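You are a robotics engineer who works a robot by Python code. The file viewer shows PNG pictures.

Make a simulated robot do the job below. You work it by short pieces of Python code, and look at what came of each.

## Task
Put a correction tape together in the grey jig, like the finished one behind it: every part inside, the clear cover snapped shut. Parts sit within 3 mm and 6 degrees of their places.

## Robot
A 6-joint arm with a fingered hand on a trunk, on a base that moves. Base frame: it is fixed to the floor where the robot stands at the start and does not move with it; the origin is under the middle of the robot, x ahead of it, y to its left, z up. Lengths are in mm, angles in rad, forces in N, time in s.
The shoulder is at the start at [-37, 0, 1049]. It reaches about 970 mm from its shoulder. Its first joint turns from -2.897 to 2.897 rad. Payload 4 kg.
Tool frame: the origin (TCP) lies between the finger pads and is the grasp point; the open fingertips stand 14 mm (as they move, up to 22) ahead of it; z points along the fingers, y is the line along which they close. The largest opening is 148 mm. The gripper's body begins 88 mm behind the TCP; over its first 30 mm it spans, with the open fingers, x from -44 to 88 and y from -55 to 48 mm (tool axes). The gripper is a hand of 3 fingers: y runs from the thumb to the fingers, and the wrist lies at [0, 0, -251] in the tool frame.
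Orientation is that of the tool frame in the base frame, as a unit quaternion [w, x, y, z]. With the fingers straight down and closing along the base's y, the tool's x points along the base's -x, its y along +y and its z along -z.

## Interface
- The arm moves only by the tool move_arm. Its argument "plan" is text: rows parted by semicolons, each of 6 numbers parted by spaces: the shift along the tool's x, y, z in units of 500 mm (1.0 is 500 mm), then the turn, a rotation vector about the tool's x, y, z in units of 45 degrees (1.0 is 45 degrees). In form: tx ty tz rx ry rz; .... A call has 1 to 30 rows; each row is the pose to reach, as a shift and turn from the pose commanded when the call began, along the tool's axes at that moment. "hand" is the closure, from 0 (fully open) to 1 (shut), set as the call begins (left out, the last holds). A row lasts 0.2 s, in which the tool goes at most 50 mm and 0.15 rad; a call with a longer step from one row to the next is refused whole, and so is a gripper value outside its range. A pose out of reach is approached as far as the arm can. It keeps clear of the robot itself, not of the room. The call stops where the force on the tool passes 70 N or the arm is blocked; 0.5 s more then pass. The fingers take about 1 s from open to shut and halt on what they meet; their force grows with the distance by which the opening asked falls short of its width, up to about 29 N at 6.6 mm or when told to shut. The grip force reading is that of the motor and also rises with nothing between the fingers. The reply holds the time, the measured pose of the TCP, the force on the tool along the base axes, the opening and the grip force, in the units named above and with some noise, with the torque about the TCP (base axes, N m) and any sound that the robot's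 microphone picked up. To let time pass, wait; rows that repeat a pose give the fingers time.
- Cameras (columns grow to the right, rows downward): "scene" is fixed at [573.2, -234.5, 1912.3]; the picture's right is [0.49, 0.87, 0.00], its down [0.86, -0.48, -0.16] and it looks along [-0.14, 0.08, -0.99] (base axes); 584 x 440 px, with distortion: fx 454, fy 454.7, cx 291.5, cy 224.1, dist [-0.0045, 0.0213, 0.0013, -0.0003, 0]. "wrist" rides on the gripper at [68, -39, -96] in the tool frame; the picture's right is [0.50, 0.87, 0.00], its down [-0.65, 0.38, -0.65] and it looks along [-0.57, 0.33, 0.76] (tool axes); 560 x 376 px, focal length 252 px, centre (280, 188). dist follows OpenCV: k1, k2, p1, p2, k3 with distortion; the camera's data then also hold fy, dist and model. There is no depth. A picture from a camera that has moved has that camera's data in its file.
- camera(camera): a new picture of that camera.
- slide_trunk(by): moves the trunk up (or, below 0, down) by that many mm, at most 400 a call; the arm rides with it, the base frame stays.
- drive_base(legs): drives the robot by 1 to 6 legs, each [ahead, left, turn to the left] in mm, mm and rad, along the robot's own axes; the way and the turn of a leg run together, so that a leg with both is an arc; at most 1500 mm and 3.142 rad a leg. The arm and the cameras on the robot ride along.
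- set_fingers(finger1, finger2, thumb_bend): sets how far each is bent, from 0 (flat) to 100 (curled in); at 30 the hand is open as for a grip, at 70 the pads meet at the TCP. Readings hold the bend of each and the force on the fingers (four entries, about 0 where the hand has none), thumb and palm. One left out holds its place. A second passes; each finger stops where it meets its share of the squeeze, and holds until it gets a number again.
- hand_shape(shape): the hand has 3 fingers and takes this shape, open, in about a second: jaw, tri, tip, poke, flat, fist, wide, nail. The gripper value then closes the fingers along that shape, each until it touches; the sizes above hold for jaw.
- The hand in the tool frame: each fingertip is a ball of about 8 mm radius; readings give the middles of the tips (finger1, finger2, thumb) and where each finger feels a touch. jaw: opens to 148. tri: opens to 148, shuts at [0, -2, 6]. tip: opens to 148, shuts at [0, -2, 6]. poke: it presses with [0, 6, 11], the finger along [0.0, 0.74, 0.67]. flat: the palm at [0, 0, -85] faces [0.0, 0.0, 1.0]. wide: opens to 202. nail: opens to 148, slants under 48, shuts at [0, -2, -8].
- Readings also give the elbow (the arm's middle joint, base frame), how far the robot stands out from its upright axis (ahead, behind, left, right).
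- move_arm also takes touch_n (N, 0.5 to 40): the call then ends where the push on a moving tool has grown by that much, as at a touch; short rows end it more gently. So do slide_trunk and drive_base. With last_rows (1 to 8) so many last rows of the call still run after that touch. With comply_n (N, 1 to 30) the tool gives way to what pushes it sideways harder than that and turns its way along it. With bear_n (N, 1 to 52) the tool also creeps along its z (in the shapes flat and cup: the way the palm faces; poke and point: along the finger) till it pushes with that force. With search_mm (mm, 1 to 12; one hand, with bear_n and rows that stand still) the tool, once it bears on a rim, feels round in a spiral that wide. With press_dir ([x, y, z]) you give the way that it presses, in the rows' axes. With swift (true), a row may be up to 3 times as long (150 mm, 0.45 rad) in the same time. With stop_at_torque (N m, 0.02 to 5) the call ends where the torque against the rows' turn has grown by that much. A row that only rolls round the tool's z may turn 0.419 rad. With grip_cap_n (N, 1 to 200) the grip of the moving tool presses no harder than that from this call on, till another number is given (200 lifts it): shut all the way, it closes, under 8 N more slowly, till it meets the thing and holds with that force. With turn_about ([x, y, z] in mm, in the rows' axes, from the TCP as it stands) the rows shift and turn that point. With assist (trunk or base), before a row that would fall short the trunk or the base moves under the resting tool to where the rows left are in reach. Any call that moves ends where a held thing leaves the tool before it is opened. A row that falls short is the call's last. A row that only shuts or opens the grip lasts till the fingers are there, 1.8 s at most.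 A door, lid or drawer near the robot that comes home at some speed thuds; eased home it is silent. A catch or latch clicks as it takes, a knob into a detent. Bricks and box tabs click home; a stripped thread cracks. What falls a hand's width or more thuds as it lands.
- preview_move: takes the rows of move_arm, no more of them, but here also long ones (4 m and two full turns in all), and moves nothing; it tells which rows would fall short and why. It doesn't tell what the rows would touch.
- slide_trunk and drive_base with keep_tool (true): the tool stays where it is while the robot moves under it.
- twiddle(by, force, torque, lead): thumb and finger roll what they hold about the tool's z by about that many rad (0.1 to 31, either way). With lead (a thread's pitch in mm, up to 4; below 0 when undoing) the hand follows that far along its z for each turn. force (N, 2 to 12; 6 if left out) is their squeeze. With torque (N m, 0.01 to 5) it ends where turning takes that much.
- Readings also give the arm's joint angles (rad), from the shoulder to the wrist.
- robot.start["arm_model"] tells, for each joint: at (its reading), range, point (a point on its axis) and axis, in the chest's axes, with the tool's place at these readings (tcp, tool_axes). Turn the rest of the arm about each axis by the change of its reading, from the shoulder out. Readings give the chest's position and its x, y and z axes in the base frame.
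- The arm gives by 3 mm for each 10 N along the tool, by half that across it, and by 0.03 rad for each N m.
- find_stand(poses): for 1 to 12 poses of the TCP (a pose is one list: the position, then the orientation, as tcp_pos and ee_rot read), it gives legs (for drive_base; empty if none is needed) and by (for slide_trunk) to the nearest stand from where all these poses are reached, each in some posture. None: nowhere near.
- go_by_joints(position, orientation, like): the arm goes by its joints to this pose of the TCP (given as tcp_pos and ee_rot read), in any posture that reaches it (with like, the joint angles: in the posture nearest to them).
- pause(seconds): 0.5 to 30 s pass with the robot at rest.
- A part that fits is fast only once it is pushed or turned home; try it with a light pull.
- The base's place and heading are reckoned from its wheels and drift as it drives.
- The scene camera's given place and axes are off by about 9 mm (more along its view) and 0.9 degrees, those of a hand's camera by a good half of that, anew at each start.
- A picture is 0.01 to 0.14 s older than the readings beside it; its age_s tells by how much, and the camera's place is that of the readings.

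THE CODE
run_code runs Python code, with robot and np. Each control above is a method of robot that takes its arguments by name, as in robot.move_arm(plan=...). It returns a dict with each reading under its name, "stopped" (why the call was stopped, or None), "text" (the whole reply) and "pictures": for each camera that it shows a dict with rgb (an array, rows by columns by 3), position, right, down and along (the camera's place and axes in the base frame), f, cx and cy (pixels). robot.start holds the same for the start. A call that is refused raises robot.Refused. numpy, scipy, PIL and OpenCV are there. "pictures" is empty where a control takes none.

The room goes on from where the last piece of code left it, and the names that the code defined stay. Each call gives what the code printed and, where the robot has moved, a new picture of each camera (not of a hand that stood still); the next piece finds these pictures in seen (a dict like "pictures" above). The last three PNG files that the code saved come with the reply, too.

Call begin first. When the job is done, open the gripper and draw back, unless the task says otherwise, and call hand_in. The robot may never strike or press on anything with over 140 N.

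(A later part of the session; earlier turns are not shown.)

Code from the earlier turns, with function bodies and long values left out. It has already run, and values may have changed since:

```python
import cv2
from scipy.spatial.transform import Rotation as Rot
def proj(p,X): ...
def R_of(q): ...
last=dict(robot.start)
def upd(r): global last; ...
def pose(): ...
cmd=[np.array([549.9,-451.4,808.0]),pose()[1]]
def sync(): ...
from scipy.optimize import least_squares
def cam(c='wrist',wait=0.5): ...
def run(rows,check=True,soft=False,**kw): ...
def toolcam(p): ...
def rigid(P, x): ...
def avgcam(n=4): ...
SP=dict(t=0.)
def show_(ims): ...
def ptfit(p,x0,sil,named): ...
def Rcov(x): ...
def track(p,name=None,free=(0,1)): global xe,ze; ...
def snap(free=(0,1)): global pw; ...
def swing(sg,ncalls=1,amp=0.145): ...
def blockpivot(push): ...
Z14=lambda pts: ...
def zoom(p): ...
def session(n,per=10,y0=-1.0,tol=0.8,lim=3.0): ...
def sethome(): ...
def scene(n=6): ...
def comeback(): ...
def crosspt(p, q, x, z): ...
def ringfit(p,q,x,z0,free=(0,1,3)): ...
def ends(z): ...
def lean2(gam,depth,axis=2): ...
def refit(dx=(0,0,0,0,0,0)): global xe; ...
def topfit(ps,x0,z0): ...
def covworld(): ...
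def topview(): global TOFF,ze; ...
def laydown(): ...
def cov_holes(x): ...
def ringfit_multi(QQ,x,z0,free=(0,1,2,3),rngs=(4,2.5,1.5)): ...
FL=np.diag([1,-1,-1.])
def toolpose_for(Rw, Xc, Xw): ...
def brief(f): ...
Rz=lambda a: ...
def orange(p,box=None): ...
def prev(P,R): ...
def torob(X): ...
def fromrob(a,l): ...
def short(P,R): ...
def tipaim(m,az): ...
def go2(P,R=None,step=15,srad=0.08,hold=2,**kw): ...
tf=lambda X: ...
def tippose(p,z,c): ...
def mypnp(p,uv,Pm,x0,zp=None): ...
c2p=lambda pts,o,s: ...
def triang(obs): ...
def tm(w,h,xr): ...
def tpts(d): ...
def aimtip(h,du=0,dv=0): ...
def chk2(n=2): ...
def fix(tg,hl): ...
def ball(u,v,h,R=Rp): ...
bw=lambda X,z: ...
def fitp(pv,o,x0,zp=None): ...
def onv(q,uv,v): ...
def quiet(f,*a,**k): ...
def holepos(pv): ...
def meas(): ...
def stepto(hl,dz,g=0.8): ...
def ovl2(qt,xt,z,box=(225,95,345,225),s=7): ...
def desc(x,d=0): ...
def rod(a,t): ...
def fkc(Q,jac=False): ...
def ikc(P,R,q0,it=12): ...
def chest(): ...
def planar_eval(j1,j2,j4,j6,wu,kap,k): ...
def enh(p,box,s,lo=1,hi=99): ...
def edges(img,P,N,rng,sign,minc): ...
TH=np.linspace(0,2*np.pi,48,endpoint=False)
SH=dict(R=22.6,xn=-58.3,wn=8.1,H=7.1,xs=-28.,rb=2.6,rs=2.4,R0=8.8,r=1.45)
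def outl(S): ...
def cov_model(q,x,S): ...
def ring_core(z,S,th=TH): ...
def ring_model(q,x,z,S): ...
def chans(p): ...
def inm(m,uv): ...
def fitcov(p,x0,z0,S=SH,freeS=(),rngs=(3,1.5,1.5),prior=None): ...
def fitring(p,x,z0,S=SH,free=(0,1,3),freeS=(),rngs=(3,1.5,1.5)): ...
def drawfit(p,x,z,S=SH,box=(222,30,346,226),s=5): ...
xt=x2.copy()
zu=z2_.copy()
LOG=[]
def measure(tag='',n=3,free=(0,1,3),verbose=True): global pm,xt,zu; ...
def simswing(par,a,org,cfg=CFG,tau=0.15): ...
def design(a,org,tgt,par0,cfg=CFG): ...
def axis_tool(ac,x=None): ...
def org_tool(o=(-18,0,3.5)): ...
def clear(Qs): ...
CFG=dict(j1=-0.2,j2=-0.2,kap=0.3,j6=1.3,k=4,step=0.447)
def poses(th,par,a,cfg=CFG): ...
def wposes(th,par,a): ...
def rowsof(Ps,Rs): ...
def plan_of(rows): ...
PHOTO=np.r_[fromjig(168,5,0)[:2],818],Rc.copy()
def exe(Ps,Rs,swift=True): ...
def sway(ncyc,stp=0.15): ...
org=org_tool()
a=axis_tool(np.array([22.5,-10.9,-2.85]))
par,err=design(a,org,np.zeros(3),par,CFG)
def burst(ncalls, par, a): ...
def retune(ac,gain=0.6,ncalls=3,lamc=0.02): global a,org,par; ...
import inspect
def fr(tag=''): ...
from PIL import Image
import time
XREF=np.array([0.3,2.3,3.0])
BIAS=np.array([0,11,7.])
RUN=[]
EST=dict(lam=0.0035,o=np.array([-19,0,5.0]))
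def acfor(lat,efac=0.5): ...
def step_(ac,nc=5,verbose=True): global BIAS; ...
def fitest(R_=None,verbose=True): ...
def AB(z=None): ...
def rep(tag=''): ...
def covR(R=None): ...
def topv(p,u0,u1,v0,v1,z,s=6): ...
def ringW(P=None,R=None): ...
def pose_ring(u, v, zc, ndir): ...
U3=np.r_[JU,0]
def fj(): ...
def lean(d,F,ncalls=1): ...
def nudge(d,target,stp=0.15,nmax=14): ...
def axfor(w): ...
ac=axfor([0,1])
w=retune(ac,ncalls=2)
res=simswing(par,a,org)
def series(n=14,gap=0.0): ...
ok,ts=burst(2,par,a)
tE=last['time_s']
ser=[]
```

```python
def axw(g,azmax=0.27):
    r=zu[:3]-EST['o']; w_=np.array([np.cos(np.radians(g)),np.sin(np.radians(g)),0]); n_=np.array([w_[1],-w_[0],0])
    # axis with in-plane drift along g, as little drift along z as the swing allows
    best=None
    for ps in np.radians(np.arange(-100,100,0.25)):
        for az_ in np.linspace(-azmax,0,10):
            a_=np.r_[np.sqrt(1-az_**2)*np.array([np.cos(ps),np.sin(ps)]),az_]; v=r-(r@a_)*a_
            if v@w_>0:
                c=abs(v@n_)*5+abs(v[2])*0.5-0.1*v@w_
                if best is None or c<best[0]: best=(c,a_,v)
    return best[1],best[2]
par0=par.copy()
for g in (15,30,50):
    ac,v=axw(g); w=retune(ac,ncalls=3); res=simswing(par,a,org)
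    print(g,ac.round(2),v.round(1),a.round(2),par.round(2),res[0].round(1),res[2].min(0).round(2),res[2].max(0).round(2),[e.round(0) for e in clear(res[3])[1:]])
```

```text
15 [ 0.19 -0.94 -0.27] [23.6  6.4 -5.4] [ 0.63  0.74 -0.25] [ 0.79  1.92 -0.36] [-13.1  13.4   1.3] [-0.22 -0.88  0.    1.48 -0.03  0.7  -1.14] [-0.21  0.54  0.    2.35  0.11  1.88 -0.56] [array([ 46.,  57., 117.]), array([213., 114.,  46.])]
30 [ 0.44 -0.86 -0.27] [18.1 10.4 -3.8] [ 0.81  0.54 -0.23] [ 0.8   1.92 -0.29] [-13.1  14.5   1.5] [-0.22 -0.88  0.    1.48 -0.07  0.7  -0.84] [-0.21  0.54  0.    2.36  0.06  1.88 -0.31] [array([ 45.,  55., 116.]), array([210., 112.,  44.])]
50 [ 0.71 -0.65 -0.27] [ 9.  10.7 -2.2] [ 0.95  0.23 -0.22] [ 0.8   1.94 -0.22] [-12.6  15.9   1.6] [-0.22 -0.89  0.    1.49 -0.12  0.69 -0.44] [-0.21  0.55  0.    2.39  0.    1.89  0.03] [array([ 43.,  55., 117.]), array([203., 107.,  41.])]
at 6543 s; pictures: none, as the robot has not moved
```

```python
def measure2(n=3,free=(0,1,3),cands=((0,0),)):
    global xt,zu,pm
    pm=avgcam(n); x,_,nc,rc=fitcov(pm,xt,zu,rngs=(4,2,1.5,1.5)); best=None
    for d in cands:
        z0=zu.copy(); z0[:2]+=d; z,_,nr,rr=fitring(pm,x,z0,free=free,rngs=(3,2,1.5,1.5)); sc_=nr/(0.3+rr)
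        if best is None or sc_>best[0]: best=(sc_,z,nr,rr)
    zu=best[1]; xt,_,nc,rc=fitcov(pm,x,zu,rngs=(1.5,1.5)); zu,_,nr,rr=fitring(pm,xt,zu,free=free,rngs=(1.5,1.5))
    LOG.append(dict(t=last['time_s'],T=SP['t'],x=xt.copy(),z=zu.copy(),tag='m2',q=(nc,rc,nr,rr))); return nc,rc,nr,rr
def AB(z=None):
    z=zu if z is None else z; c=np.array([-np.sin(z[3]),np.cos(z[3])]); return z[:2]-7.9*c,z[:2]+7.9*c
PICS=[]
def step2(ac,nc=3,verbose=True):
    global BIAS
    x0,z0,T0=xt.copy(),zu.copy(),SP['t']; r=zu[:3]-EST['o']; v=(r-(r@ac)*ac)[:2]*0.003*nc*5.9
    w=retune(ac,gain=0.6,ncalls=nc); ok,ts=burst(nc,par,a); q=measure2(cands=((0,0),v,(v[0],0),(0,v[1])) if np.abs(v).max()>0.4 else ((0,0),))
    BIAS=np.clip(BIAS+0.2*((xt[:3]-x0[:3])/(nc*0.02)-w),-25,25)
    am=-(Rcov((x0+xt)/2).T@FL@a); RUN.append(dict(dT=SP['t']-T0,a=am,z0=z0,z1=zu.copy(),x=xt.copy(),T=SP['t']))
    PICS.append((SP['t'],pm['rgb'][20:250,200:370].copy()))
    ff=[last['finger forces'][i] for i in (0,1,4)]
    bad=(not ok) or np.abs(np.degrees(xt[4:])).max()>8 or np.abs(xt[:3]-XREF).max()>1.8 or abs(np.degrees(xt[3])+151)>9 or min(ff)<0.6 or q[2]<30 or q[3]>0.7
    A_,B_=AB()
    if verbose or bad: print('T%d ring %.2f %.2f az %.1f A %s %.2f B %s %.2f n%d %.2f| %s %s f %s b %s'%(SP['t'],zu[0],zu[1],np.degrees(zu[3]),A_.round(2),np.hypot(*A_),B_.round(2),np.hypot(*B_),q[2],q[3],xt[:3].round(1),np.degrees(xt[3:]).round(1),ff,BIAS.round(0)),'BAD' if bad else '')
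    return not bad
for i in range(12):
    if not step2(axw(22)[0],2 if i<3 else 3): break
show_([drawfit(pm,xt,zu,box=(222,30,346,240))])
```

```text
T1148 ring 6.23 -4.76 az -18.6 A [  3.72 -12.25] 12.81 B [8.75 2.72] 9.16 n84 0.33| [0.2 2.2 2.8] [-152.7   -1.5    3.5] f [3.0, 1.5, 3.3] b [ 6. 17.  3.] 
T1160 ring 7.01 -4.76 az -19.3 A [  4.4  -12.22] 12.99 B [9.63 2.69] 10.00 n85 0.36| [0.3 2.1 3.3] [-152.6   -1.4    4. ] f [3.0, 1.8, 3.2] b [ 7. 16.  5.] 
T1172 ring 7.93 -4.77 az -20.7 A [  5.14 -12.17] 13.21 B [10.72  2.62] 11.03 n87 0.36| [0.4 2.3 3. ] [-153.1   -1.     4.4] f [3.7, 2.5, 3.8] b [ 7. 17.  4.] 
T1190 ring 9.19 -4.44 az -20.8 A [  6.37 -11.82] 13.43 B [12.    2.94] 12.35 n90 0.34| [0.2 2.  3.1] [-153.3   -1.2    5. ] f [2.8, 2.2, 3.2] b [ 6. 16.  5.] 
T1208 ring 10.55 -3.94 az -21.4 A [  7.68 -11.3 ] 13.66 B [13.43  3.42] 13.86 n87 0.35| [0.2 2.2 3.1] [-153.3   -1.2    4.6] f [3.0, 2.0, 3.3] b [ 6. 16.  5.] 
T1225 ring 12.09 -3.45 az -22.2 A [  9.1  -10.77] 14.10 B [15.07  3.86] 15.55 n82 0.33| [0.1 2.4 3.4] [-153.5   -1.6    5.1] f [3.5, 2.5, 3.9] b [ 6. 16.  6.] 
T1243 ring 13.43 -2.86 az -21.8 A [ 10.5 -10.2] 14.64 B [16.36  4.48] 16.96 n82 0.31| [0.3 2.4 2.7] [-153.4   -1.1    4.3] f [3.8, 2.7, 4.1] b [ 6. 16.  5.] 
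T1260 ring 14.50 -2.23 az -20.8 A [11.69 -9.62] 15.14 B [17.31  5.15] 18.06 n82 0.35| [0.2 2.  2.9] [-153.8   -0.5    4.2] f [3.2, 2.0, 3.3] b [ 6. 15.  5.] 
T1278 ring 15.28 -1.70 az -16.3 A [13.06 -9.28] 16.02 B [17.5   5.88] 18.46 n84 0.36| [0.3 2.1 3. ] [-153.4   -0.3    4.3] f [2.9, 2.0, 3.1] b [ 6. 15.  5.] 
T1295 ring 15.58 -1.34 az -5.8 A [14.79 -9.2 ] 17.41 B [16.38  6.52] 17.63 n85 0.35| [0.5 2.3 2.9] [-153.8   -0.9    5.4] f [3.2, 2.2, 3.5] b [ 6. 15.  5.] 
T1313 ring 16.43 -0.31 az -0.6 A [16.35 -8.21] 18.29 B [16.52  7.59] 18.18 n85 0.41| [0.5 2.4 2.8] [-153.7   -1.2    4.2] f [3.5, 2.5, 3.8] b [ 7. 15.  4.] 
T1331 ring 16.64 0.36 az -0.0 A [16.64 -7.54] 18.27 B [16.64  8.26] 18.58 n84 0.44| [0.3 2.1 2.9] [-153.9   -1.1    4.9] f [3.7, 2.7, 3.8] b [ 7. 15.  4.]
at 6825 s; pictures: scene, wrist, s0.png
```

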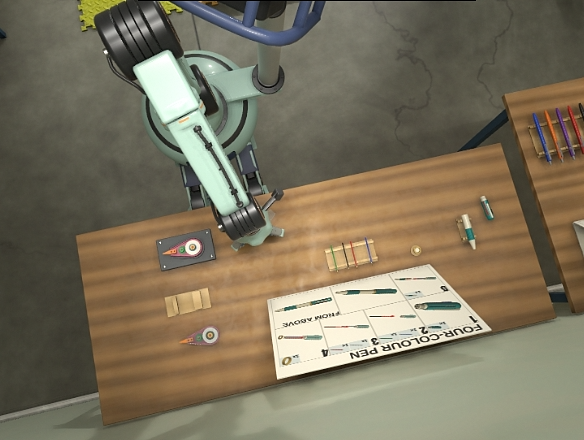

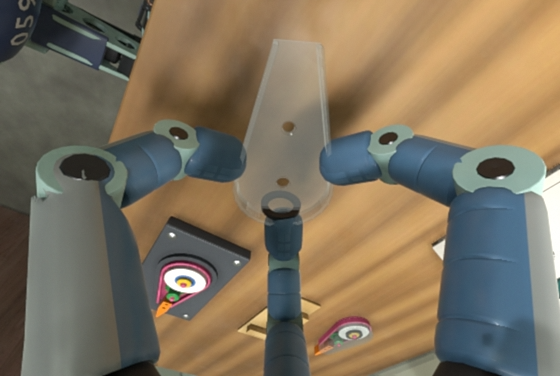

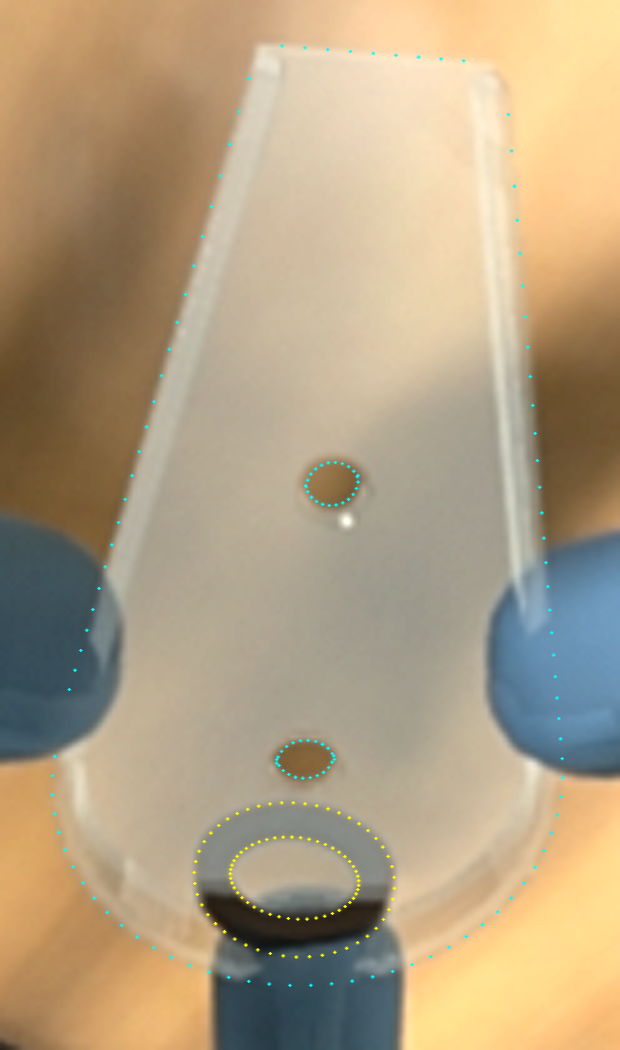

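```python
def axt(tdeg,azmax=0.25):
    r=zu[:3]-EST['o']; t=np.array([np.cos(np.radians(tdeg)),np.sin(np.radians(tdeg)),0]); best=None
    for az_ in np.linspace(-azmax,0,11):
        ps=np.radians(np.arange(-180,180,0.25)); A_=np.c_[np.sqrt(1-az_**2)*np.cos(ps),np.sqrt(1-az_**2)*np.sin(ps),np.full(len(ps),az_)]
        V=r-(A_@r)[:,None]*A_; k=np.argmax(V@t)
        if best is None or V[k]@t>best[0]: best=(V[k]@t,A_[k],V[k])
    return best[1],best[2],best[0]
def twall(marg=6):
    B_=AB()[1]; return min(np.degrees(np.arctan2(B_[1],B_[0]))+90+marg,195)
ac,v,sp=axt(twall()); print(ac,v,sp)
t0=time.time()
while time.time()-t0<400:
    ac,v,sp=axt(twall())
    if not step2(ac,4): break
print(ac,v,sp); show_([drawfit(pm,xt,zu,box=(222,30,346,240))])
```

```text
[ 0.87 -0.48 -0.12] [ 8.39 16.3  -4.48] 9.2646145095262
T1354 ring 16.31 1.06 az 2.8 A [16.7  -6.83] 18.04 B [15.93  8.96] 18.27 n85 0.37| [0.5 2.  2.9] [-152.5   -2.     3.9] f [3.1, 1.8, 3.3] b [ 7. 14.  4.] 
T1377 ring 16.17 1.64 az 4.1 A [16.74 -6.24] 17.86 B [15.61  9.52] 18.28 n85 0.35| [0.5 2.4 3. ] [-152.7   -2.     3.9] f [2.7, 1.7, 2.9] b [ 7. 15.  4.] 
T1400 ring 16.33 2.31 az 5.4 A [17.07 -5.56] 17.96 B [15.59 10.17] 18.61 n86 0.39| [0.5 2.3 3. ] [-152.3   -1.8    3.8] f [3.0, 1.7, 3.2] b [ 8. 15.  4.] 
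T1423 ring 16.82 2.77 az 13.6 A [18.67 -4.91] 19.30 B [14.97 10.45] 18.25 n73 0.63| [0.4 2.1 3. ] [-152.    -2.4    3.5] f [3.1, 1.3, 3.2] b [ 8. 14.  4.] 
T1447 ring 16.87 2.82 az 15.0 A [18.91 -4.81] 19.51 B [14.83 10.45] 18.14 n71 0.60| [0.3 2.4 3.2] [-152.3   -2.6    3.9] f [2.8, 1.1, 2.9] b [ 8. 15.  4.] 
T1470 ring 17.00 2.87 az 14.7 A [19.   -4.77] 19.59 B [14.99 10.51] 18.31 n72 0.63| [0.4 2.3 3.4] [-152.1   -2.7    4.4] f [2.9, 1.6, 2.9] b [ 8. 15.  5.] 
T1493 ring 16.85 2.91 az 14.5 A [18.83 -4.74] 19.41 B [14.88 10.56] 18.24 n74 0.64| [0.3 2.4 3. ] [-152.    -2.6    3.5] f [2.8, 1.3, 2.7] b [ 8. 15.  5.] 
T1516 ring 16.93 2.91 az 14.7 A [18.94 -4.73] 19.52 B [14.92 10.55] 18.27 n72 0.62| [0.4 2.4 3.2] [-152.1   -2.9    4. ] f [2.9, 1.7, 2.9] b [ 8. 15.  5.] 
T1539 ring 17.03 2.91 az 14.4 A [19.   -4.74] 19.58 B [15.06 10.56] 18.40 n73 0.66| [0.3 2.5 3.2] [-152.1   -1.5    4.9] f [2.9, 1.8, 3.0] b [ 8. 15.  5.] 
T1563 ring 16.93 2.93 az 14.6 A [18.92 -4.72] 19.50 B [14.95 10.58] 18.31 n72 0.63| [0.5 2.4 3. ] [-151.9   -2.2    3.8] f [2.8, 2.0, 2.9] b [ 9. 15.  5.] 
T1586 ring 16.88 2.94 az 14.4 A [18.85 -4.71] 19.43 B [14.91 10.59] 18.28 n72 0.61| [0.4 2.4 2.5] [-152.2   -2.6    4. ] f [3.1, 1.8, 3.2] b [ 9. 16.  4.] 
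T1609 ring 16.31 3.73 az 16.0 A [18.48 -3.87] 18.88 B [14.14 11.32] 18.11 n83 0.68| [0.4 2.3 3.2] [-152.2   -2.4    3.4] f [2.8, 1.4, 2.9] b [ 9. 16.  5.] 
T1632 ring 15.56 4.92 az 17.1 A [17.89 -2.63] 18.08 B [13.24 12.47] 18.19 n85 0.31| [0.5 2.4 3.2] [-152.    -2.3    4.2] f [2.9, 1.8, 2.9] b [ 9. 16.  5.] 
T1655 ring 15.40 5.72 az 19.0 A [17.97 -1.75] 18.06 B [12.83 13.19] 18.40 n85 0.32| [0.4 2.2 3. ] [-152.3   -1.5    4.6] f [3.0, 1.5, 2.9] b [ 9. 16.  5.] 
T1679 ring 15.25 6.58 az 20.8 A [18.05 -0.8 ] 18.07 B [12.44 13.97] 18.71 n86 0.32| [0.7 2.5 2.9] [-151.8   -2.1    2.3] f [2.9, 1.7, 2.9] b [10. 16.  5.] 
T1702 ring 15.24 7.33 az 22.2 A [18.23  0.02] 18.23 B [12.26 14.64] 19.10 n86 0.32| [0.5 2.5 3.2] [-151.8   -2.     3. ] f [2.8, 1.5, 3.0] b [10. 16.  5.] 
[ 0.97 -0.22 -0.12] [ 2.72 14.21 -4.35] 6.083135804156926
at 7338 s; pictures: scene, wrist, s1.png
```

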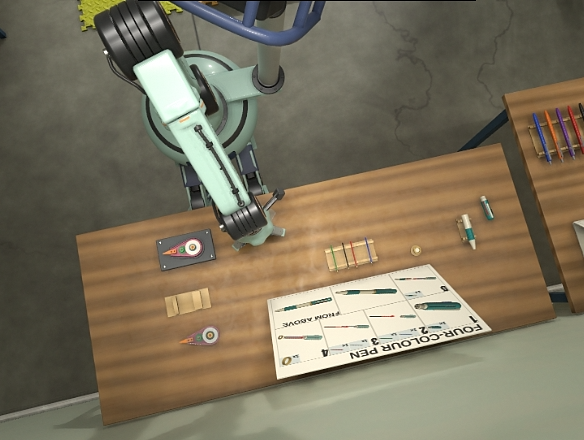

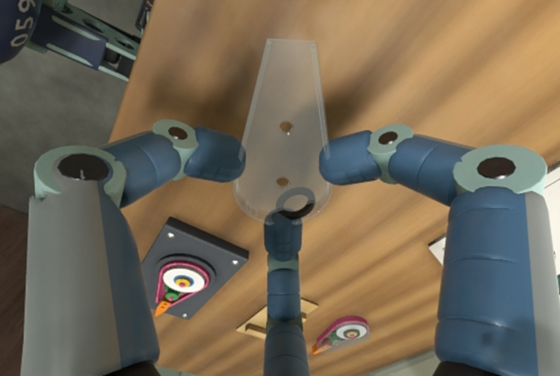

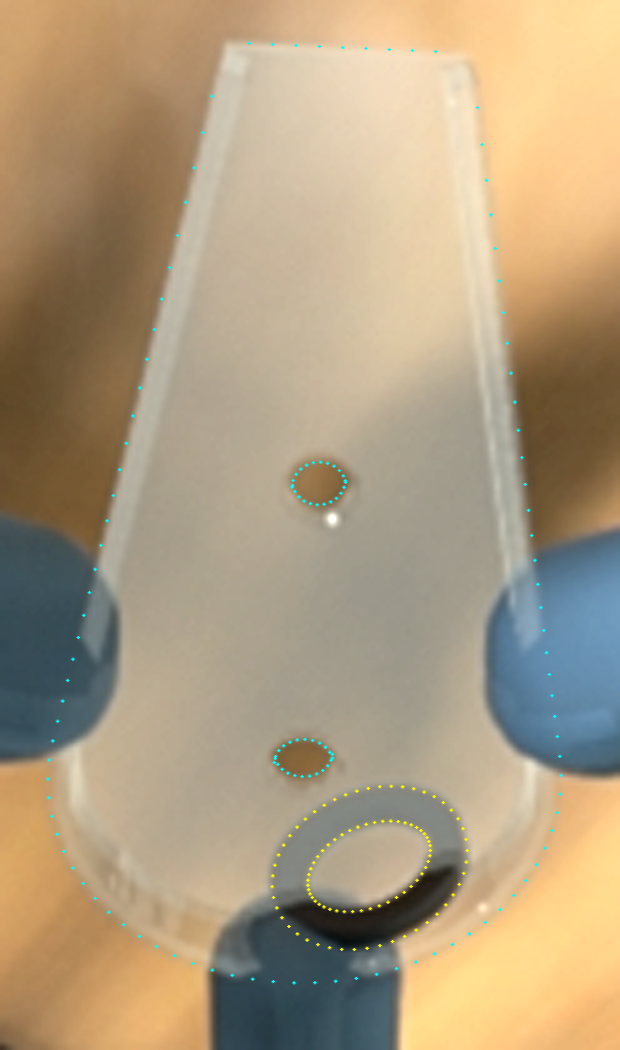

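```python
def strip(idx,box=(40,150,140,222),s=5):
    ims=[]
    for i in idx:
        T,im=PICS[i]; im=np.array(Image.fromarray(np.clip(im*1.7,0,255).astype(np.uint8)).crop(box).resize(((box[2]-box[0])*s,(box[3]-box[1])*s),Image.LANCZOS)); cv2.putText(im,'T%d'%T,(5,20),0,0.7,(255,255,0),2); ims.append(im)
    while len(ims)%3: ims.append(np.zeros_like(ims[0]))
    Image.fromarray(np.vstack([np.hstack(ims[k:k+3]) for k in range(0,len(ims),3)])).save('strip.png')
print([int(p[0]) for p in PICS]); strip([11,13,14,15,16,19,22,23,24])
z,_,nr,rr=fitring(pm,xt,zu,free=(0,1,3,4)); print(z[:3].round(2),np.degrees(z[3:]).round(1),nr,rr)
```

```text
[1148, 1160, 1172, 1190, 1208, 1225, 1243, 1260, 1278, 1295, 1313, 1331, 1354, 1377, 1400, 1423, 1447, 1470, 1493, 1516, 1539, 1563, 1586, 1609, 1632, 1655, 1679, 1702]
[15.24  7.32 -2.12] [21.4 -4.3] 86 0.2763810582886484
at 7338 s; pictures: strip.png
```

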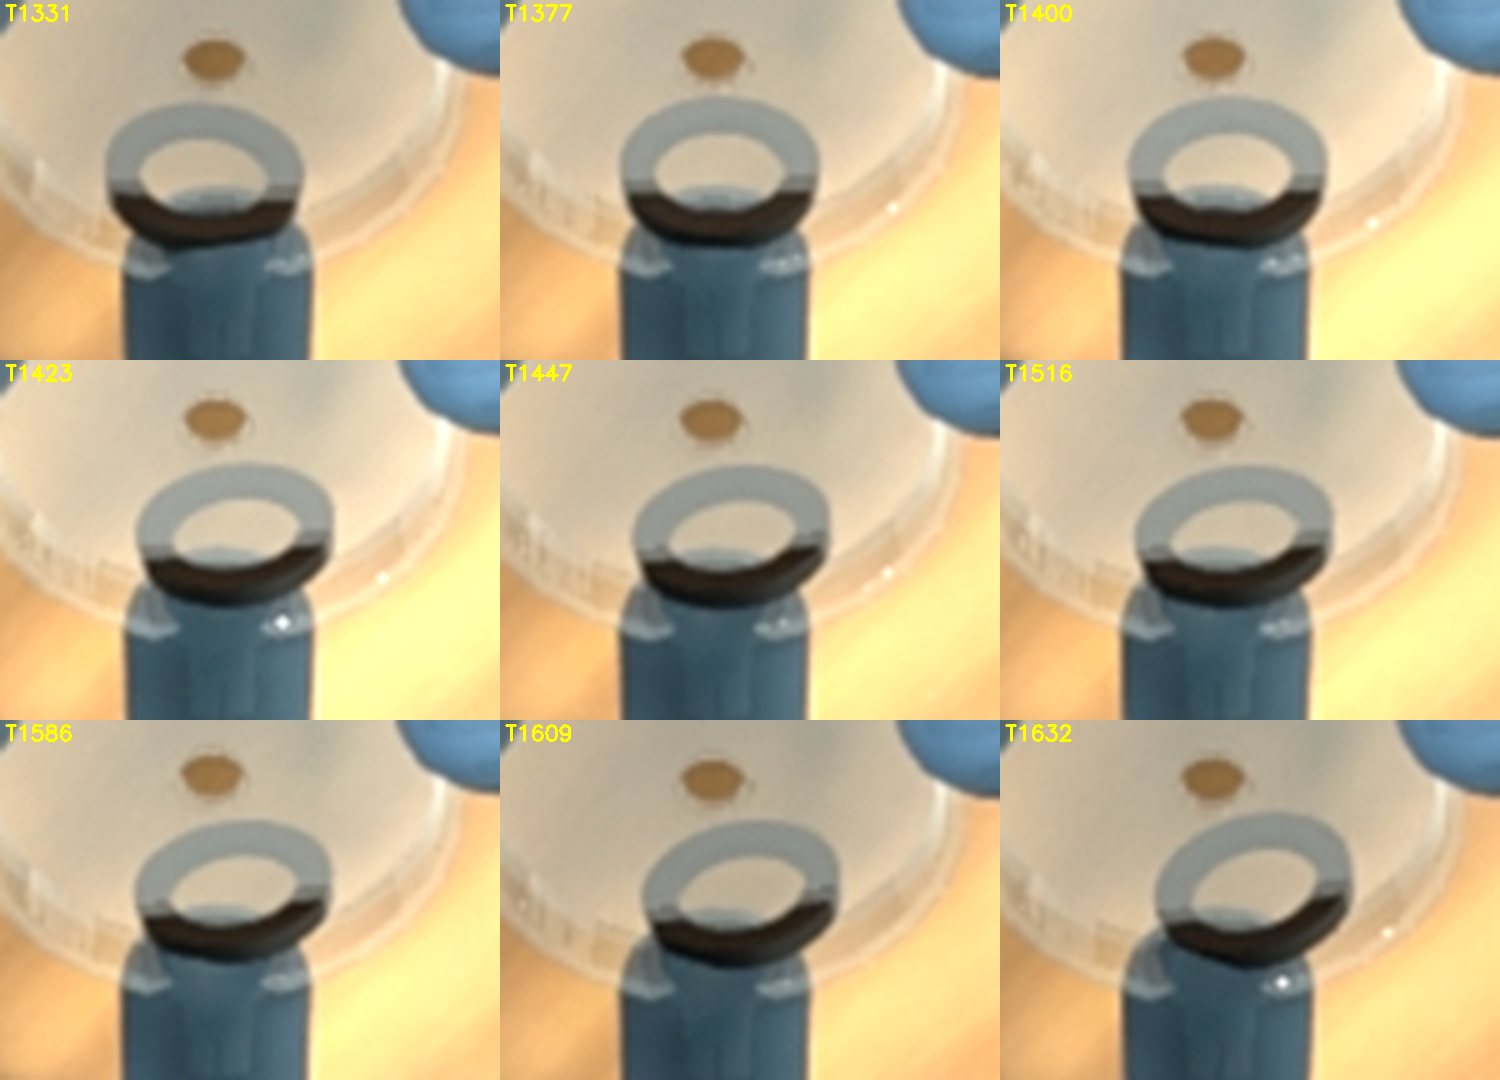

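```python
t0=time.time()
while time.time()-t0<450:
    ac,v,sp=axt(twall())
    if not step2(ac,5): break
print(ac, v, sp); show_([drawfit(pm,xt,zu,box=(222,30,346,240))])
```

```text
T1731 ring 14.87 8.05 az 25.4 A [18.26  0.91] 18.28 B [11.48 15.19] 19.03 n87 0.34| [0.6 2.3 2.6] [-151.8   -2.4    3.2] f [2.9, 1.8, 3.1] b [11. 16.  4.] 
T1761 ring 14.23 8.87 az 28.5 A [18.    1.92] 18.11 B [10.46 15.81] 18.96 n87 0.33| [0.6 2.7 2.7] [-151.7   -1.7    2. ] f [2.7, 1.7, 3.1] b [11. 17.  4.] 
T1791 ring 13.74 9.20 az 32.5 A [17.98  2.53] 18.16 B [ 9.5  15.87] 18.49 n88 0.37| [0.7 2.7 3.3] [-151.1   -1.9    2.7] f [2.9, 1.7, 3.0] b [12. 17.  5.] 
T1820 ring 13.59 9.74 az 33.8 A [17.98  3.17] 18.26 B [ 9.19 16.31] 18.72 n89 0.41| [0.7 2.6 3.2] [-150.9   -1.8    3.8] f [2.9, 1.5, 2.9] b [12. 18.  5.] 
T1850 ring 13.49 9.82 az 33.9 A [17.9   3.26] 18.19 B [ 9.08 16.37] 18.72 n90 0.35| [0.6 2.6 3.3] [-150.9   -1.8    3.8] f [2.9, 1.5, 2.8] b [12. 18.  5.] 
T1879 ring 13.28 9.85 az 35.3 A [17.84  3.4 ] 18.16 B [ 8.72 16.3 ] 18.49 n90 0.38| [0.6 2.5 3. ] [-151.    -1.8    2.8] f [2.8, 1.5, 2.9] b [12. 18.  5.] 
T1909 ring 12.77 10.25 az 37.9 A [17.63  4.02] 18.08 B [ 7.92 16.49] 18.29 n89 0.37| [0.5 2.4 2.9] [-150.9   -1.7    2.3] f [2.9, 1.2, 2.9] b [13. 18.  5.] 
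T1939 ring 12.66 10.65 az 39.0 A [17.63  4.51] 18.20 B [ 7.69 16.79] 18.47 n90 0.40| [0.7 2.7 3.3] [-150.7   -2.1    3.1] f [2.9, 1.2, 3.0] b [13. 19.  6.] 
T1968 ring 13.19 11.47 az 42.1 A [18.48  5.61] 19.31 B [ 7.9  17.34] 19.05 n66 0.65| [0.6 2.8 3.2] [-150.6   -2.     3.3] f [2.7, 1.4, 2.9] b [14. 20.  6.] 
T1998 ring 12.86 11.91 az 43.1 A [18.26  6.14] 19.26 B [ 7.46 17.67] 19.18 n63 0.63| [0.9 3.1 3.1] [-150.3   -2.7    3.3] f [2.4, 1.6, 2.5] b [15. 21.  6.] 
T2027 ring 11.02 12.62 az 47.7 A [16.86  7.31] 18.38 B [ 5.17 17.93] 18.67 n91 0.52| [0.5 2.6 2.6] [-151.1   -2.4    4.1] f [2.9, 1.4, 3.0] b [14. 21.  5.] 
T2057 ring 10.64 13.10 az 49.3 A [16.63  7.95] 18.44 B [ 4.65 18.24] 18.83 n89 0.53| [0.5 2.6 2.8] [-151.1   -1.7    3.6] f [3.0, 1.4, 2.6] b [15. 21.  5.] 
T2087 ring 10.30 13.67 az 50.7 A [16.41  8.67] 18.56 B [ 4.18 18.68] 19.14 n91 0.57| [0.5 2.6 2.9] [-151.5   -2.6    4.8] f [2.5, 1.5, 2.6] b [15. 22.  5.] 
T2116 ring 9.94 14.19 az 52.1 A [16.18  9.34] 18.68 B [ 3.71 19.04] 19.40 n89 0.59| [0.3 2.7 2.7] [-151.7   -2.6    3.7] f [2.8, 1.2, 2.9] b [15. 22.  5.] 
T2146 ring 9.79 14.38 az 52.3 A [16.04  9.54] 18.66 B [ 3.54 19.21] 19.53 n87 0.58| [0.5 2.7 3.1] [-151.3   -2.3    4.3] f [2.8, 1.7, 3.1] b [15. 23.  5.] 
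T2175 ring 9.51 14.54 az 54.6 A [15.95  9.96] 18.80 B [ 3.07 19.11] 19.36 n87 0.63| [0.6 2.9 2.9] [-151.5   -2.1    4.3] f [2.9, 1.8, 3.3] b [16. 23.  5.] 
T2205 ring 8.80 14.47 az 58.5 A [15.54 10.34] 18.66 B [ 2.06 18.6 ] 18.71 n88 0.65| [0.5 2.5 2.3] [-151.6   -2.1    4.2] f [3.4, 2.3, 3.7] b [16. 23.  3.] 
[ 0.97  0.19 -0.12] [-2.19  8.13 -4.49] 2.6329860511509144
at 8006 s; pictures: scene, wrist, s2.png
```

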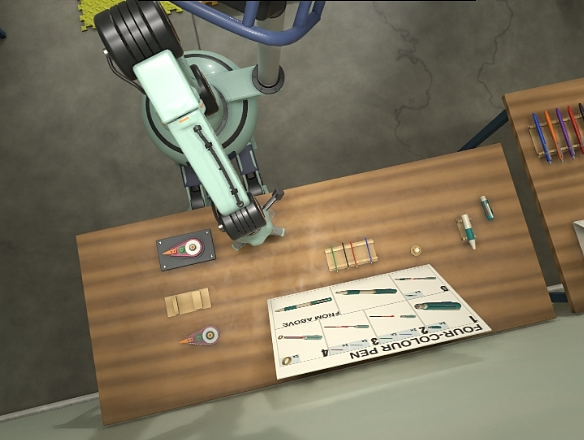

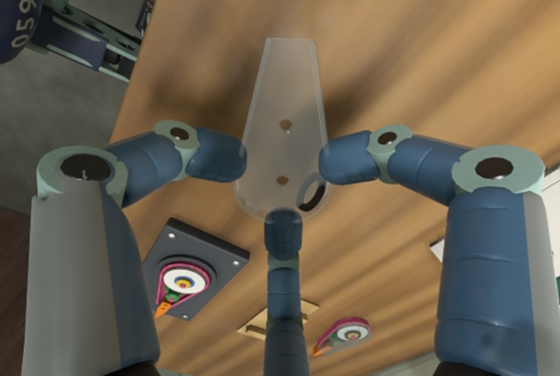

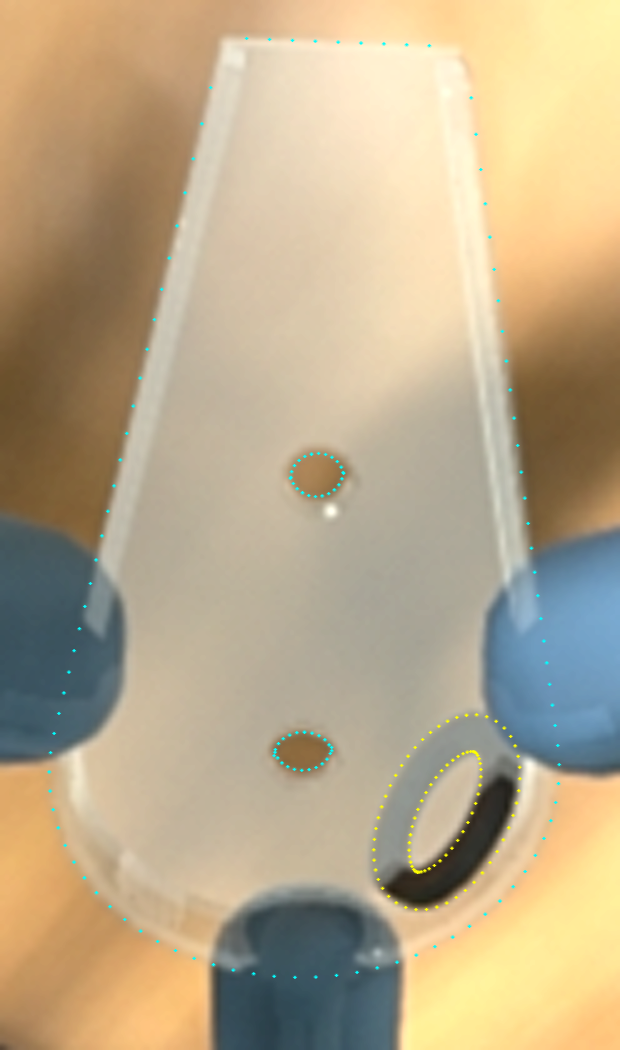

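```python
SH.update(Ro=10.3,Ri=6.65,h=2.6)
def ring_model(q,x,z,S):
    n3=np.array([np.cos(z[3])*np.cos(z[4]),np.sin(z[3])*np.cos(z[4]),np.sin(z[4])]); UV=[];N=[]
    for Rr,sg in ((S['Ro'],1),(S['Ri'],-1)):
        S2=dict(S,R0=Rr); X=ring_core(z,S2); uv=proj(q,rigid(X,x)); t=proj(q,rigid(ring_core(z,S2,TH+0.01),x))-uv
        n=np.c_[t[:,1],-t[:,0]]; n/=np.linalg.norm(n,axis=1)[:,None]; n*=np.sign((n*(uv-uv.mean(0))).sum(1).sum())*sg
        u1=proj(q,rigid(X+n3*S['h']/2,x)); u2=proj(q,rigid(X-n3*S['h']/2,x)); k=((u1-u2)*n).sum(1)>0
        UV.append(np.where(k[:,None],u1,u2)); N.append(n)
    return np.vstack(UV),np.vstack(N)
def fitring(p,x,z0,S=SH,free=(0,1,3),freeS=(),rngs=(3,1.5,1.5),ptilt=None):
    q=toolcam(p); ch,L,fm=chans(p); z=np.array(z0,float); S=dict(S); free=list(free); m=len(TH)
    for rg in rngs:
        uv,n=ring_model(q,x,z,S); E,ok=edges(L,uv,n,rg,1,0.06); ok&=~inm(fm,uv)
        wid=((uv[m:][np.r_[m//2:m,0:m//2]]-uv[m:])*n[m:]).sum(1); ok[m:]&=(wid>3.5)&(wid.min()>1.5)
        hs=proj(q,rigid(np.array([[0,0,.8],[S['xs'],0,.8]]),x)); ok&=np.linalg.norm(uv[:,None]-hs[None],axis=2).min(1)>7.5
        def f(v):
            z2=z.copy(); z2[free]=v[:len(free)]; return np.r_[(((ring_model(q,x,z2,dict(S,**dict(zip(freeS,v[len(free):]))))[0]-E)*n).sum(1)/0.2)[ok],(z2[4]-z0[4])/0.1,(z2[2]-z0[2])/0.3,(z2[3]-z0[3])/0.1]
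        s=least_squares(f,np.r_[z[free],[S[k] for k in freeS]],loss='soft_l1'); z[free]=s.x[:len(free)]; S.update(zip(freeS,s.x[len(free):]))
    return z,S,int(ok.sum()),np.sqrt(np.mean((s.fun*0.2)**2))
z,S_,nr,rr=fitring(pm,xt,zu,free=(0,1,3,4),freeS=('Ro','Ri','h'),rngs=(3,2,1.5,1.5)); print(z[:3].round(2),np.degrees(z[3:]).round(1),nr,rr,{k:round(S_[k],2) for k in ('Ro','Ri','h')},len(TH))
show_([drawfit(pm,xt,z,S_,box=(270,150,346,230),s=10)])
```

```text
[ 8.8  14.48 -2.12] [56.9 -2.5] 87 0.3588654959111648 {'Ro': np.float64(9.97), 'Ri': np.float64(6.89), 'h': np.float64(2.26)} 48
at 8006 s; pictures: s3.png
```

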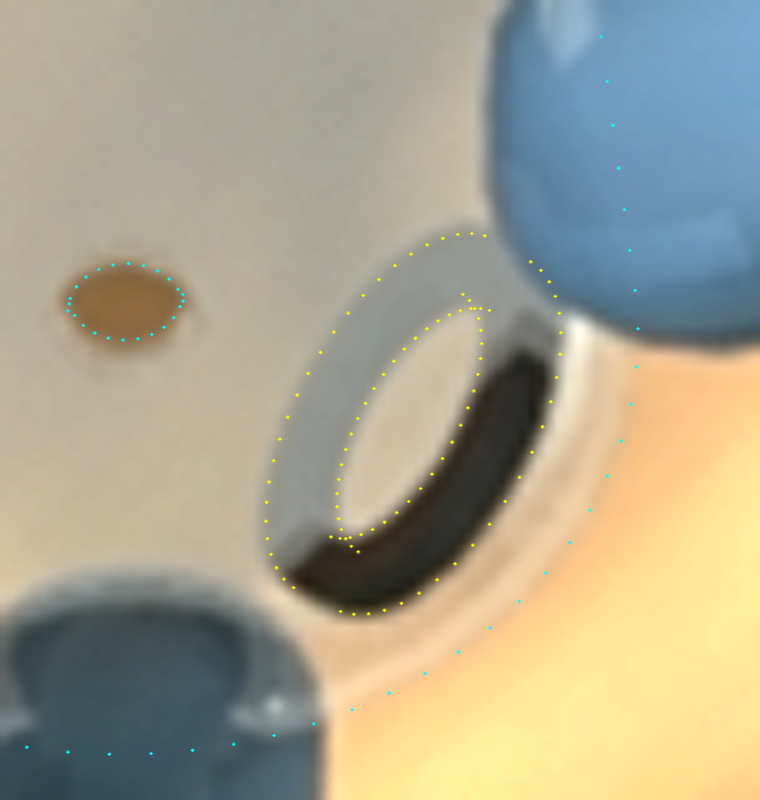

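```python
SH.update(Ro=10.05,Ri=6.85,h=2.3); zu=z.copy()
src=inspect.getsource(fitring).replace("(z2[3]-z0[3])/0.1]","(z2[3]-z0[3])/0.1,(z2[:2]-z0[:2])/1.0]"); exec(src)
MINE=[12]
def step2(ac,nc=3,verbose=True,pred=None):
    global BIAS
    x0,z0,T0=xt.copy(),zu.copy(),SP['t']; r=zu[:3]-EST['o']; v=(r-(r@ac)*ac)[:2]*0.003*nc*5.9
    if pred is not None: t=np.array([np.cos(np.radians(pred)),np.sin(np.radians(pred))]); v=t*(v@t)
    w=retune(ac,gain=0.6,ncalls=nc); ok,ts=burst(nc,par,a); q=measure2(free=(0,1,3,4),cands=((0,0),v,2*v) if np.abs(v).max()>0.4 else ((0,0),))
    BIAS=np.clip(BIAS+0.25*((xt[:3]-x0[:3])/(nc*0.02)-w),-45,45)
    am=-(Rcov((x0+xt)/2).T@FL@a); RUN.append(dict(dT=SP['t']-T0,a=am,z0=z0,z1=zu.copy(),x=xt.copy(),T=SP['t']))
    PICS.append((SP['t'],pm['rgb'][20:250,200:370].copy()))
    ff=[last['finger forces'][i] for i in (0,1,4)]
    bad=(not ok) or np.abs(np.degrees(xt[4:])).max()>8 or np.abs(xt[:3]-XREF).max()>1.8 or abs(np.degrees(xt[3])+151)>9 or min(ff)<0.6 or q[2]<MINE[0] or q[3]>0.9
    A_,B_=AB()
    if verbose or bad: print('T%d ring %.2f %.2f az %.1f t %.0f A %s B %s n%d %.2f| %s %s f %s b %s'%(SP['t'],zu[0],zu[1],np.degrees(zu[3]),np.degrees(zu[4]),A_.round(1),B_.round(1),q[2],q[3],xt[:3].round(1),np.degrees(xt[3:]).round(1),ff,BIAS.round(0)),'BAD' if bad else '')
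    return not bad
t0=time.time()
while time.time()-t0<450:
    td=twall(); ac,v,sp=axt(td)
    if not step2(ac,6,pred=td): break
print(ac, v, sp, par); show_([drawfit(pm,xt,zu,box=(222,30,346,240))])
```

```text
T2240 ring 8.34 14.96 az 57.5 t -2 A [15.  10.7] B [ 1.7 19.2] n86 0.38| [0.4 2.6 2.9] [-151.5   -2.1    3.8] f [2.9, 1.5, 2.9] b [16. 24.  4.] 
T2275 ring 7.82 15.30 az 58.7 t -2 A [14.6 11.2] B [ 1.1 19.4] n82 0.39| [0.4 2.3 2.9] [-152.    -2.7    3.7] f [2.6, 1.8, 3.0] b [16. 24.  4.] 
T2311 ring 7.25 15.36 az 62.3 t -2 A [14.2 11.7] B [ 0.3 19. ] n80 0.32| [0.4 2.4 2.7] [-151.8   -2.6    3.4] f [3.1, 1.4, 3.2] b [16. 24.  3.] 
T2346 ring 6.94 15.65 az 63.1 t -2 A [14.  12.1] B [-0.1 19.2] n76 0.33| [0.5 2.6 3.2] [-151.9   -2.5    3.9] f [2.9, 1.8, 3.0] b [17. 24.  4.] 
T2381 ring 6.48 15.84 az 64.8 t -2 A [13.6 12.5] B [-0.7 19.2] n74 0.32| [0.3 2.5 2.8] [-152.    -2.6    3.5] f [2.9, 1.5, 3.0] b [16. 24.  3.] 
T2416 ring 6.23 16.02 az 66.7 t -2 A [13.5 12.9] B [-1.  19.1] n74 0.35| [0.6 2.3 2.9] [-151.8   -2.3    4.9] f [3.1, 1.5, 3.1] b [17. 24.  3.] 
T2451 ring 5.13 15.55 az 68.3 t -2 A [12.5 12.6] B [-2.2 18.5] n74 0.31| [0.4 2.2 3.1] [-151.9   -2.2    3.8] f [3.0, 1.5, 3.1] b [17. 24.  4.] 
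T2487 ring 4.94 15.97 az 69.6 t -1 A [12.3 13.2] B [-2.5 18.7] n70 0.34| [0.4 2.6 2.9] [-152.    -2.4    4.2] f [2.9, 1.8, 3.0] b [17. 25.  3.] 
T2522 ring 4.58 16.27 az 71.9 t -1 A [12.1 13.8] B [-2.9 18.7] n68 0.35| [0.4 2.5 3.1] [-151.8   -2.1    3.6] f [2.8, 1.4, 3.0] b [17. 25.  4.] 
T2557 ring 4.22 16.57 az 74.5 t -1 A [11.8 14.5] B [-3.4 18.7] n61 0.30| [0.4 2.6 3.1] [-151.8   -2.1    3.7] f [2.9, 1.7, 3.1] b [17. 25.  4.] 
T2592 ring 3.84 16.73 az 76.0 t -1 A [11.5 14.8] B [-3.8 18.6] n61 0.29| [0.4 2.5 3. ] [-151.9   -2.8    4.7] f [3.0, 1.6, 3.4] b [18. 26.  4.] 
T2627 ring 3.27 16.82 az 77.3 t -1 A [11.  15.1] B [-4.4 18.6] n58 0.28| [0.4 2.1 2.9] [-152.2   -2.3    3.4] f [3.0, 1.4, 3.1] b [18. 25.  3.] 
T2663 ring 2.98 17.02 az 78.4 t -0 A [10.7 15.4] B [-4.8 18.6] n53 0.25| [0.2 2.4 2.9] [-151.9   -2.7    4. ] f [2.9, 1.3, 3.0] b [18. 25.  3.] 
T2698 ring 2.70 16.94 az 80.1 t -1 A [10.5 15.6] B [-5.1 18.3] n48 0.32| [0.4 2.6 3.1] [-151.9   -2.5    4. ] f [2.9, 1.5, 2.9] b [18. 26.  4.] 
[ 0.89  0.42 -0.15] [-2.87  4.59 -4.2 ] 1.5845659835010872 [0.82 2.08 0.16]
at 8655 s; pictures: scene, wrist, s4.png
```

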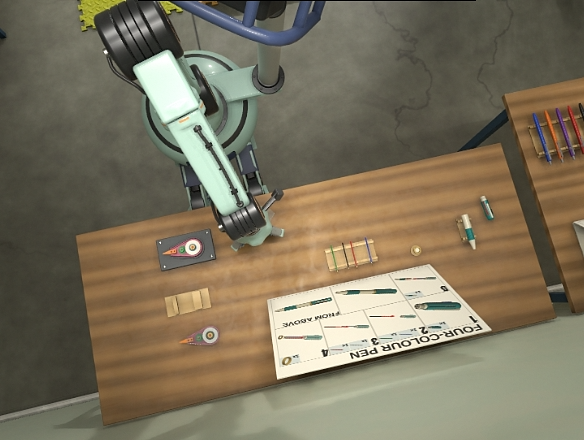

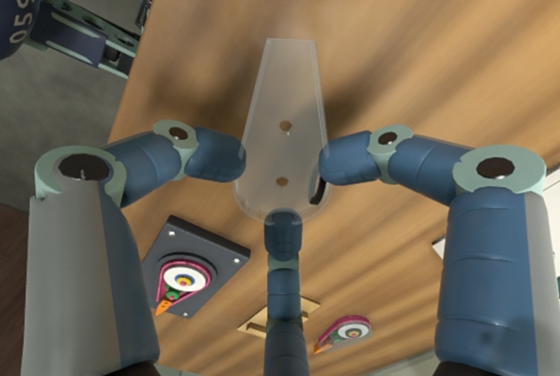

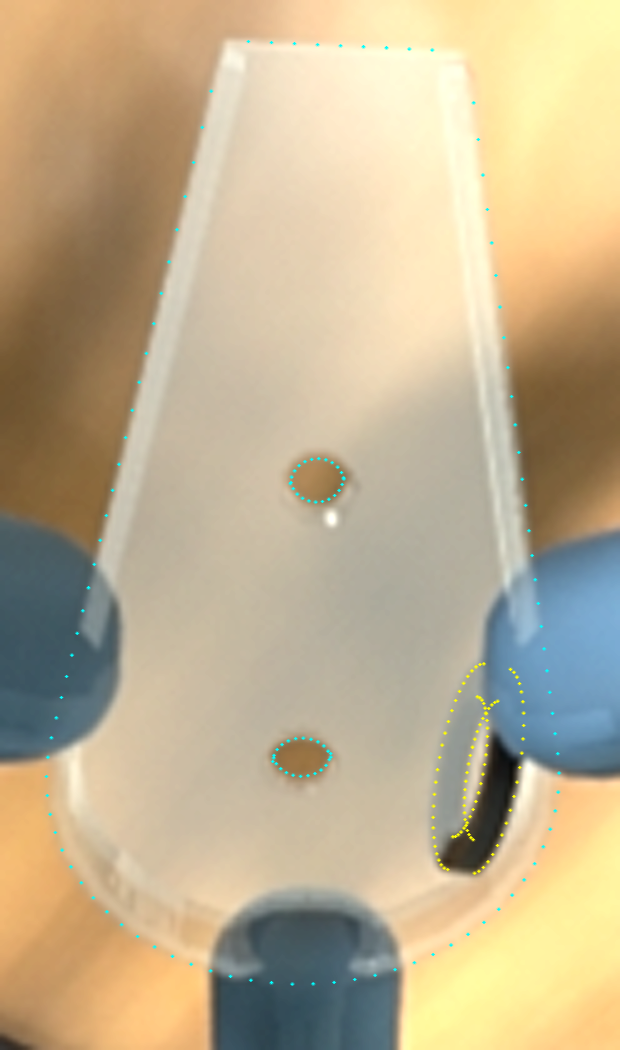

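```python
_retune0=retune
def retune(ac,gain=0.6,ncalls=3,lamc=0.02):
    global a,org,par
    want=np.clip((XREF-xt[:3])*gain/(ncalls*lamc),-25,25)
    a=axis_tool(np.array(ac,float)); a=a*(1 if a@APREV[0]>0 else -1); APREV[0]=a.copy(); org=org_tool()
    par,err=design(a,org,FL@(want-BIAS),par,CFG); res=simswing(par,a,org); c=clear(res[3])
    CL[:]=[c[1].min(),c[2].min(),err,np.abs(res[2][:,6]).max()]
    assert CL[0]>22 and CL[1]>22 and err<1 and CL[3]<2.6,('clearance',CL,par)
    return want
APREV=[a.copy()]; CL=[]
t0=time.time()
while time.time()-t0<450:
    td=twall(); ac,v,sp=axt(td)
    if not step2(ac,6,pred=td): break
print(ac, v, sp, par, np.round(CL,1)); show_([drawfit(pm,xt,zu,box=(222,30,346,240))])
```

```text
T2733 ring 2.39 17.01 az 81.5 t -0 A [10.2 15.8] B [-5.4 18.2] n44 0.26| [0.5 2.4 2.9] [-151.8   -2.5    4.5] f [2.8, 1.8, 3.1] b [18. 26.  3.] 
T2768 ring 1.90 17.14 az 83.5 t -0 A [ 9.7 16.2] B [-5.9 18. ] n40 0.27| [0.4 2.6 2.8] [-152.    -2.3    4. ] f [2.8, 1.4, 3.0] b [18. 26.  3.] 
T2803 ring 1.51 17.24 az 84.6 t -0 A [ 9.4 16.5] B [-6.4 18. ] n38 0.28| [0.5 2.6 2.9] [-151.8   -1.7    3.3] f [2.7, 1.1, 2.9] b [18. 27.  3.] 
T2839 ring 1.14 17.26 az 86.1 t -0 A [ 9.  16.7] B [-6.7 17.8] n39 0.34| [0.5 2.4 3.1] [-152.    -2.3    4. ] f [2.9, 1.8, 3.0] b [19. 27.  4.] 
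T2874 ring 0.98 17.39 az 86.8 t 1 A [ 8.9 17. ] B [-6.9 17.8] n38 0.35| [0.6 2.5 3. ] [-152.1   -1.3    5.1] f [3.0, 1.8, 3.3] b [19. 27.  3.] 
T2909 ring 0.50 17.39 az 88.1 t 1 A [ 8.4 17.1] B [-7.4 17.6] n31 0.12| [0.2 2.1 2.9] [-152.6   -1.8    5.6] f [3.0, 1.7, 3.2] b [19. 26.  3.] 
T2944 ring 0.07 17.25 az 88.5 t 0 A [ 8. 17.] B [-7.8 17.5] n31 0.30| [0.3 2.2 2.7] [-152.4   -1.7    4.7] f [2.8, 1.5, 3.0] b [19. 26.  3.] 
T2979 ring -0.17 17.31 az 89.1 t 1 A [ 7.7 17.2] B [-8.1 17.4] n31 0.28| [0.3 2.3 3.2] [-152.6   -1.3    5.2] f [2.7, 1.7, 2.9] b [19. 27.  3.] 
T3015 ring -0.60 17.38 az 89.7 t 1 A [ 7.3 17.3] B [-8.5 17.4] n31 0.30| [0.4 2.5 3. ] [-152.7   -1.8    4.9] f [2.8, 1.9, 3.1] b [19. 27.  3.] 
T3050 ring -0.96 17.53 az 91.5 t 1 A [ 6.9 17.7] B [-8.9 17.3] n32 0.32| [0.3 2.3 2.8] [-152.4   -1.7    5.6] f [2.8, 1.8, 2.9] b [19. 27.  3.] 
T3085 ring -1.40 17.58 az 92.6 t 1 A [ 6.5 17.9] B [-9.3 17.2] n30 0.23| [0.2 2.2 2.9] [-152.8   -1.5    5.8] f [3.1, 1.7, 3.3] b [19. 27.  3.] 
T3120 ring -2.04 17.63 az 93.5 t 1 A [ 5.8 18.1] B [-9.9 17.2] n30 0.22| [0.4 2.4 3. ] [-152.3   -1.8    5.9] f [2.8, 1.5, 3.0] b [19. 27.  3.] 
[ 0.87  0.47 -0.17] [-3.65  5.23 -4.02] 2.1738612778013593 [0.83 2.09 0.13] [40.  29.   0.   1.1]
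at 9213 s; pictures: scene, wrist, s5.png
```

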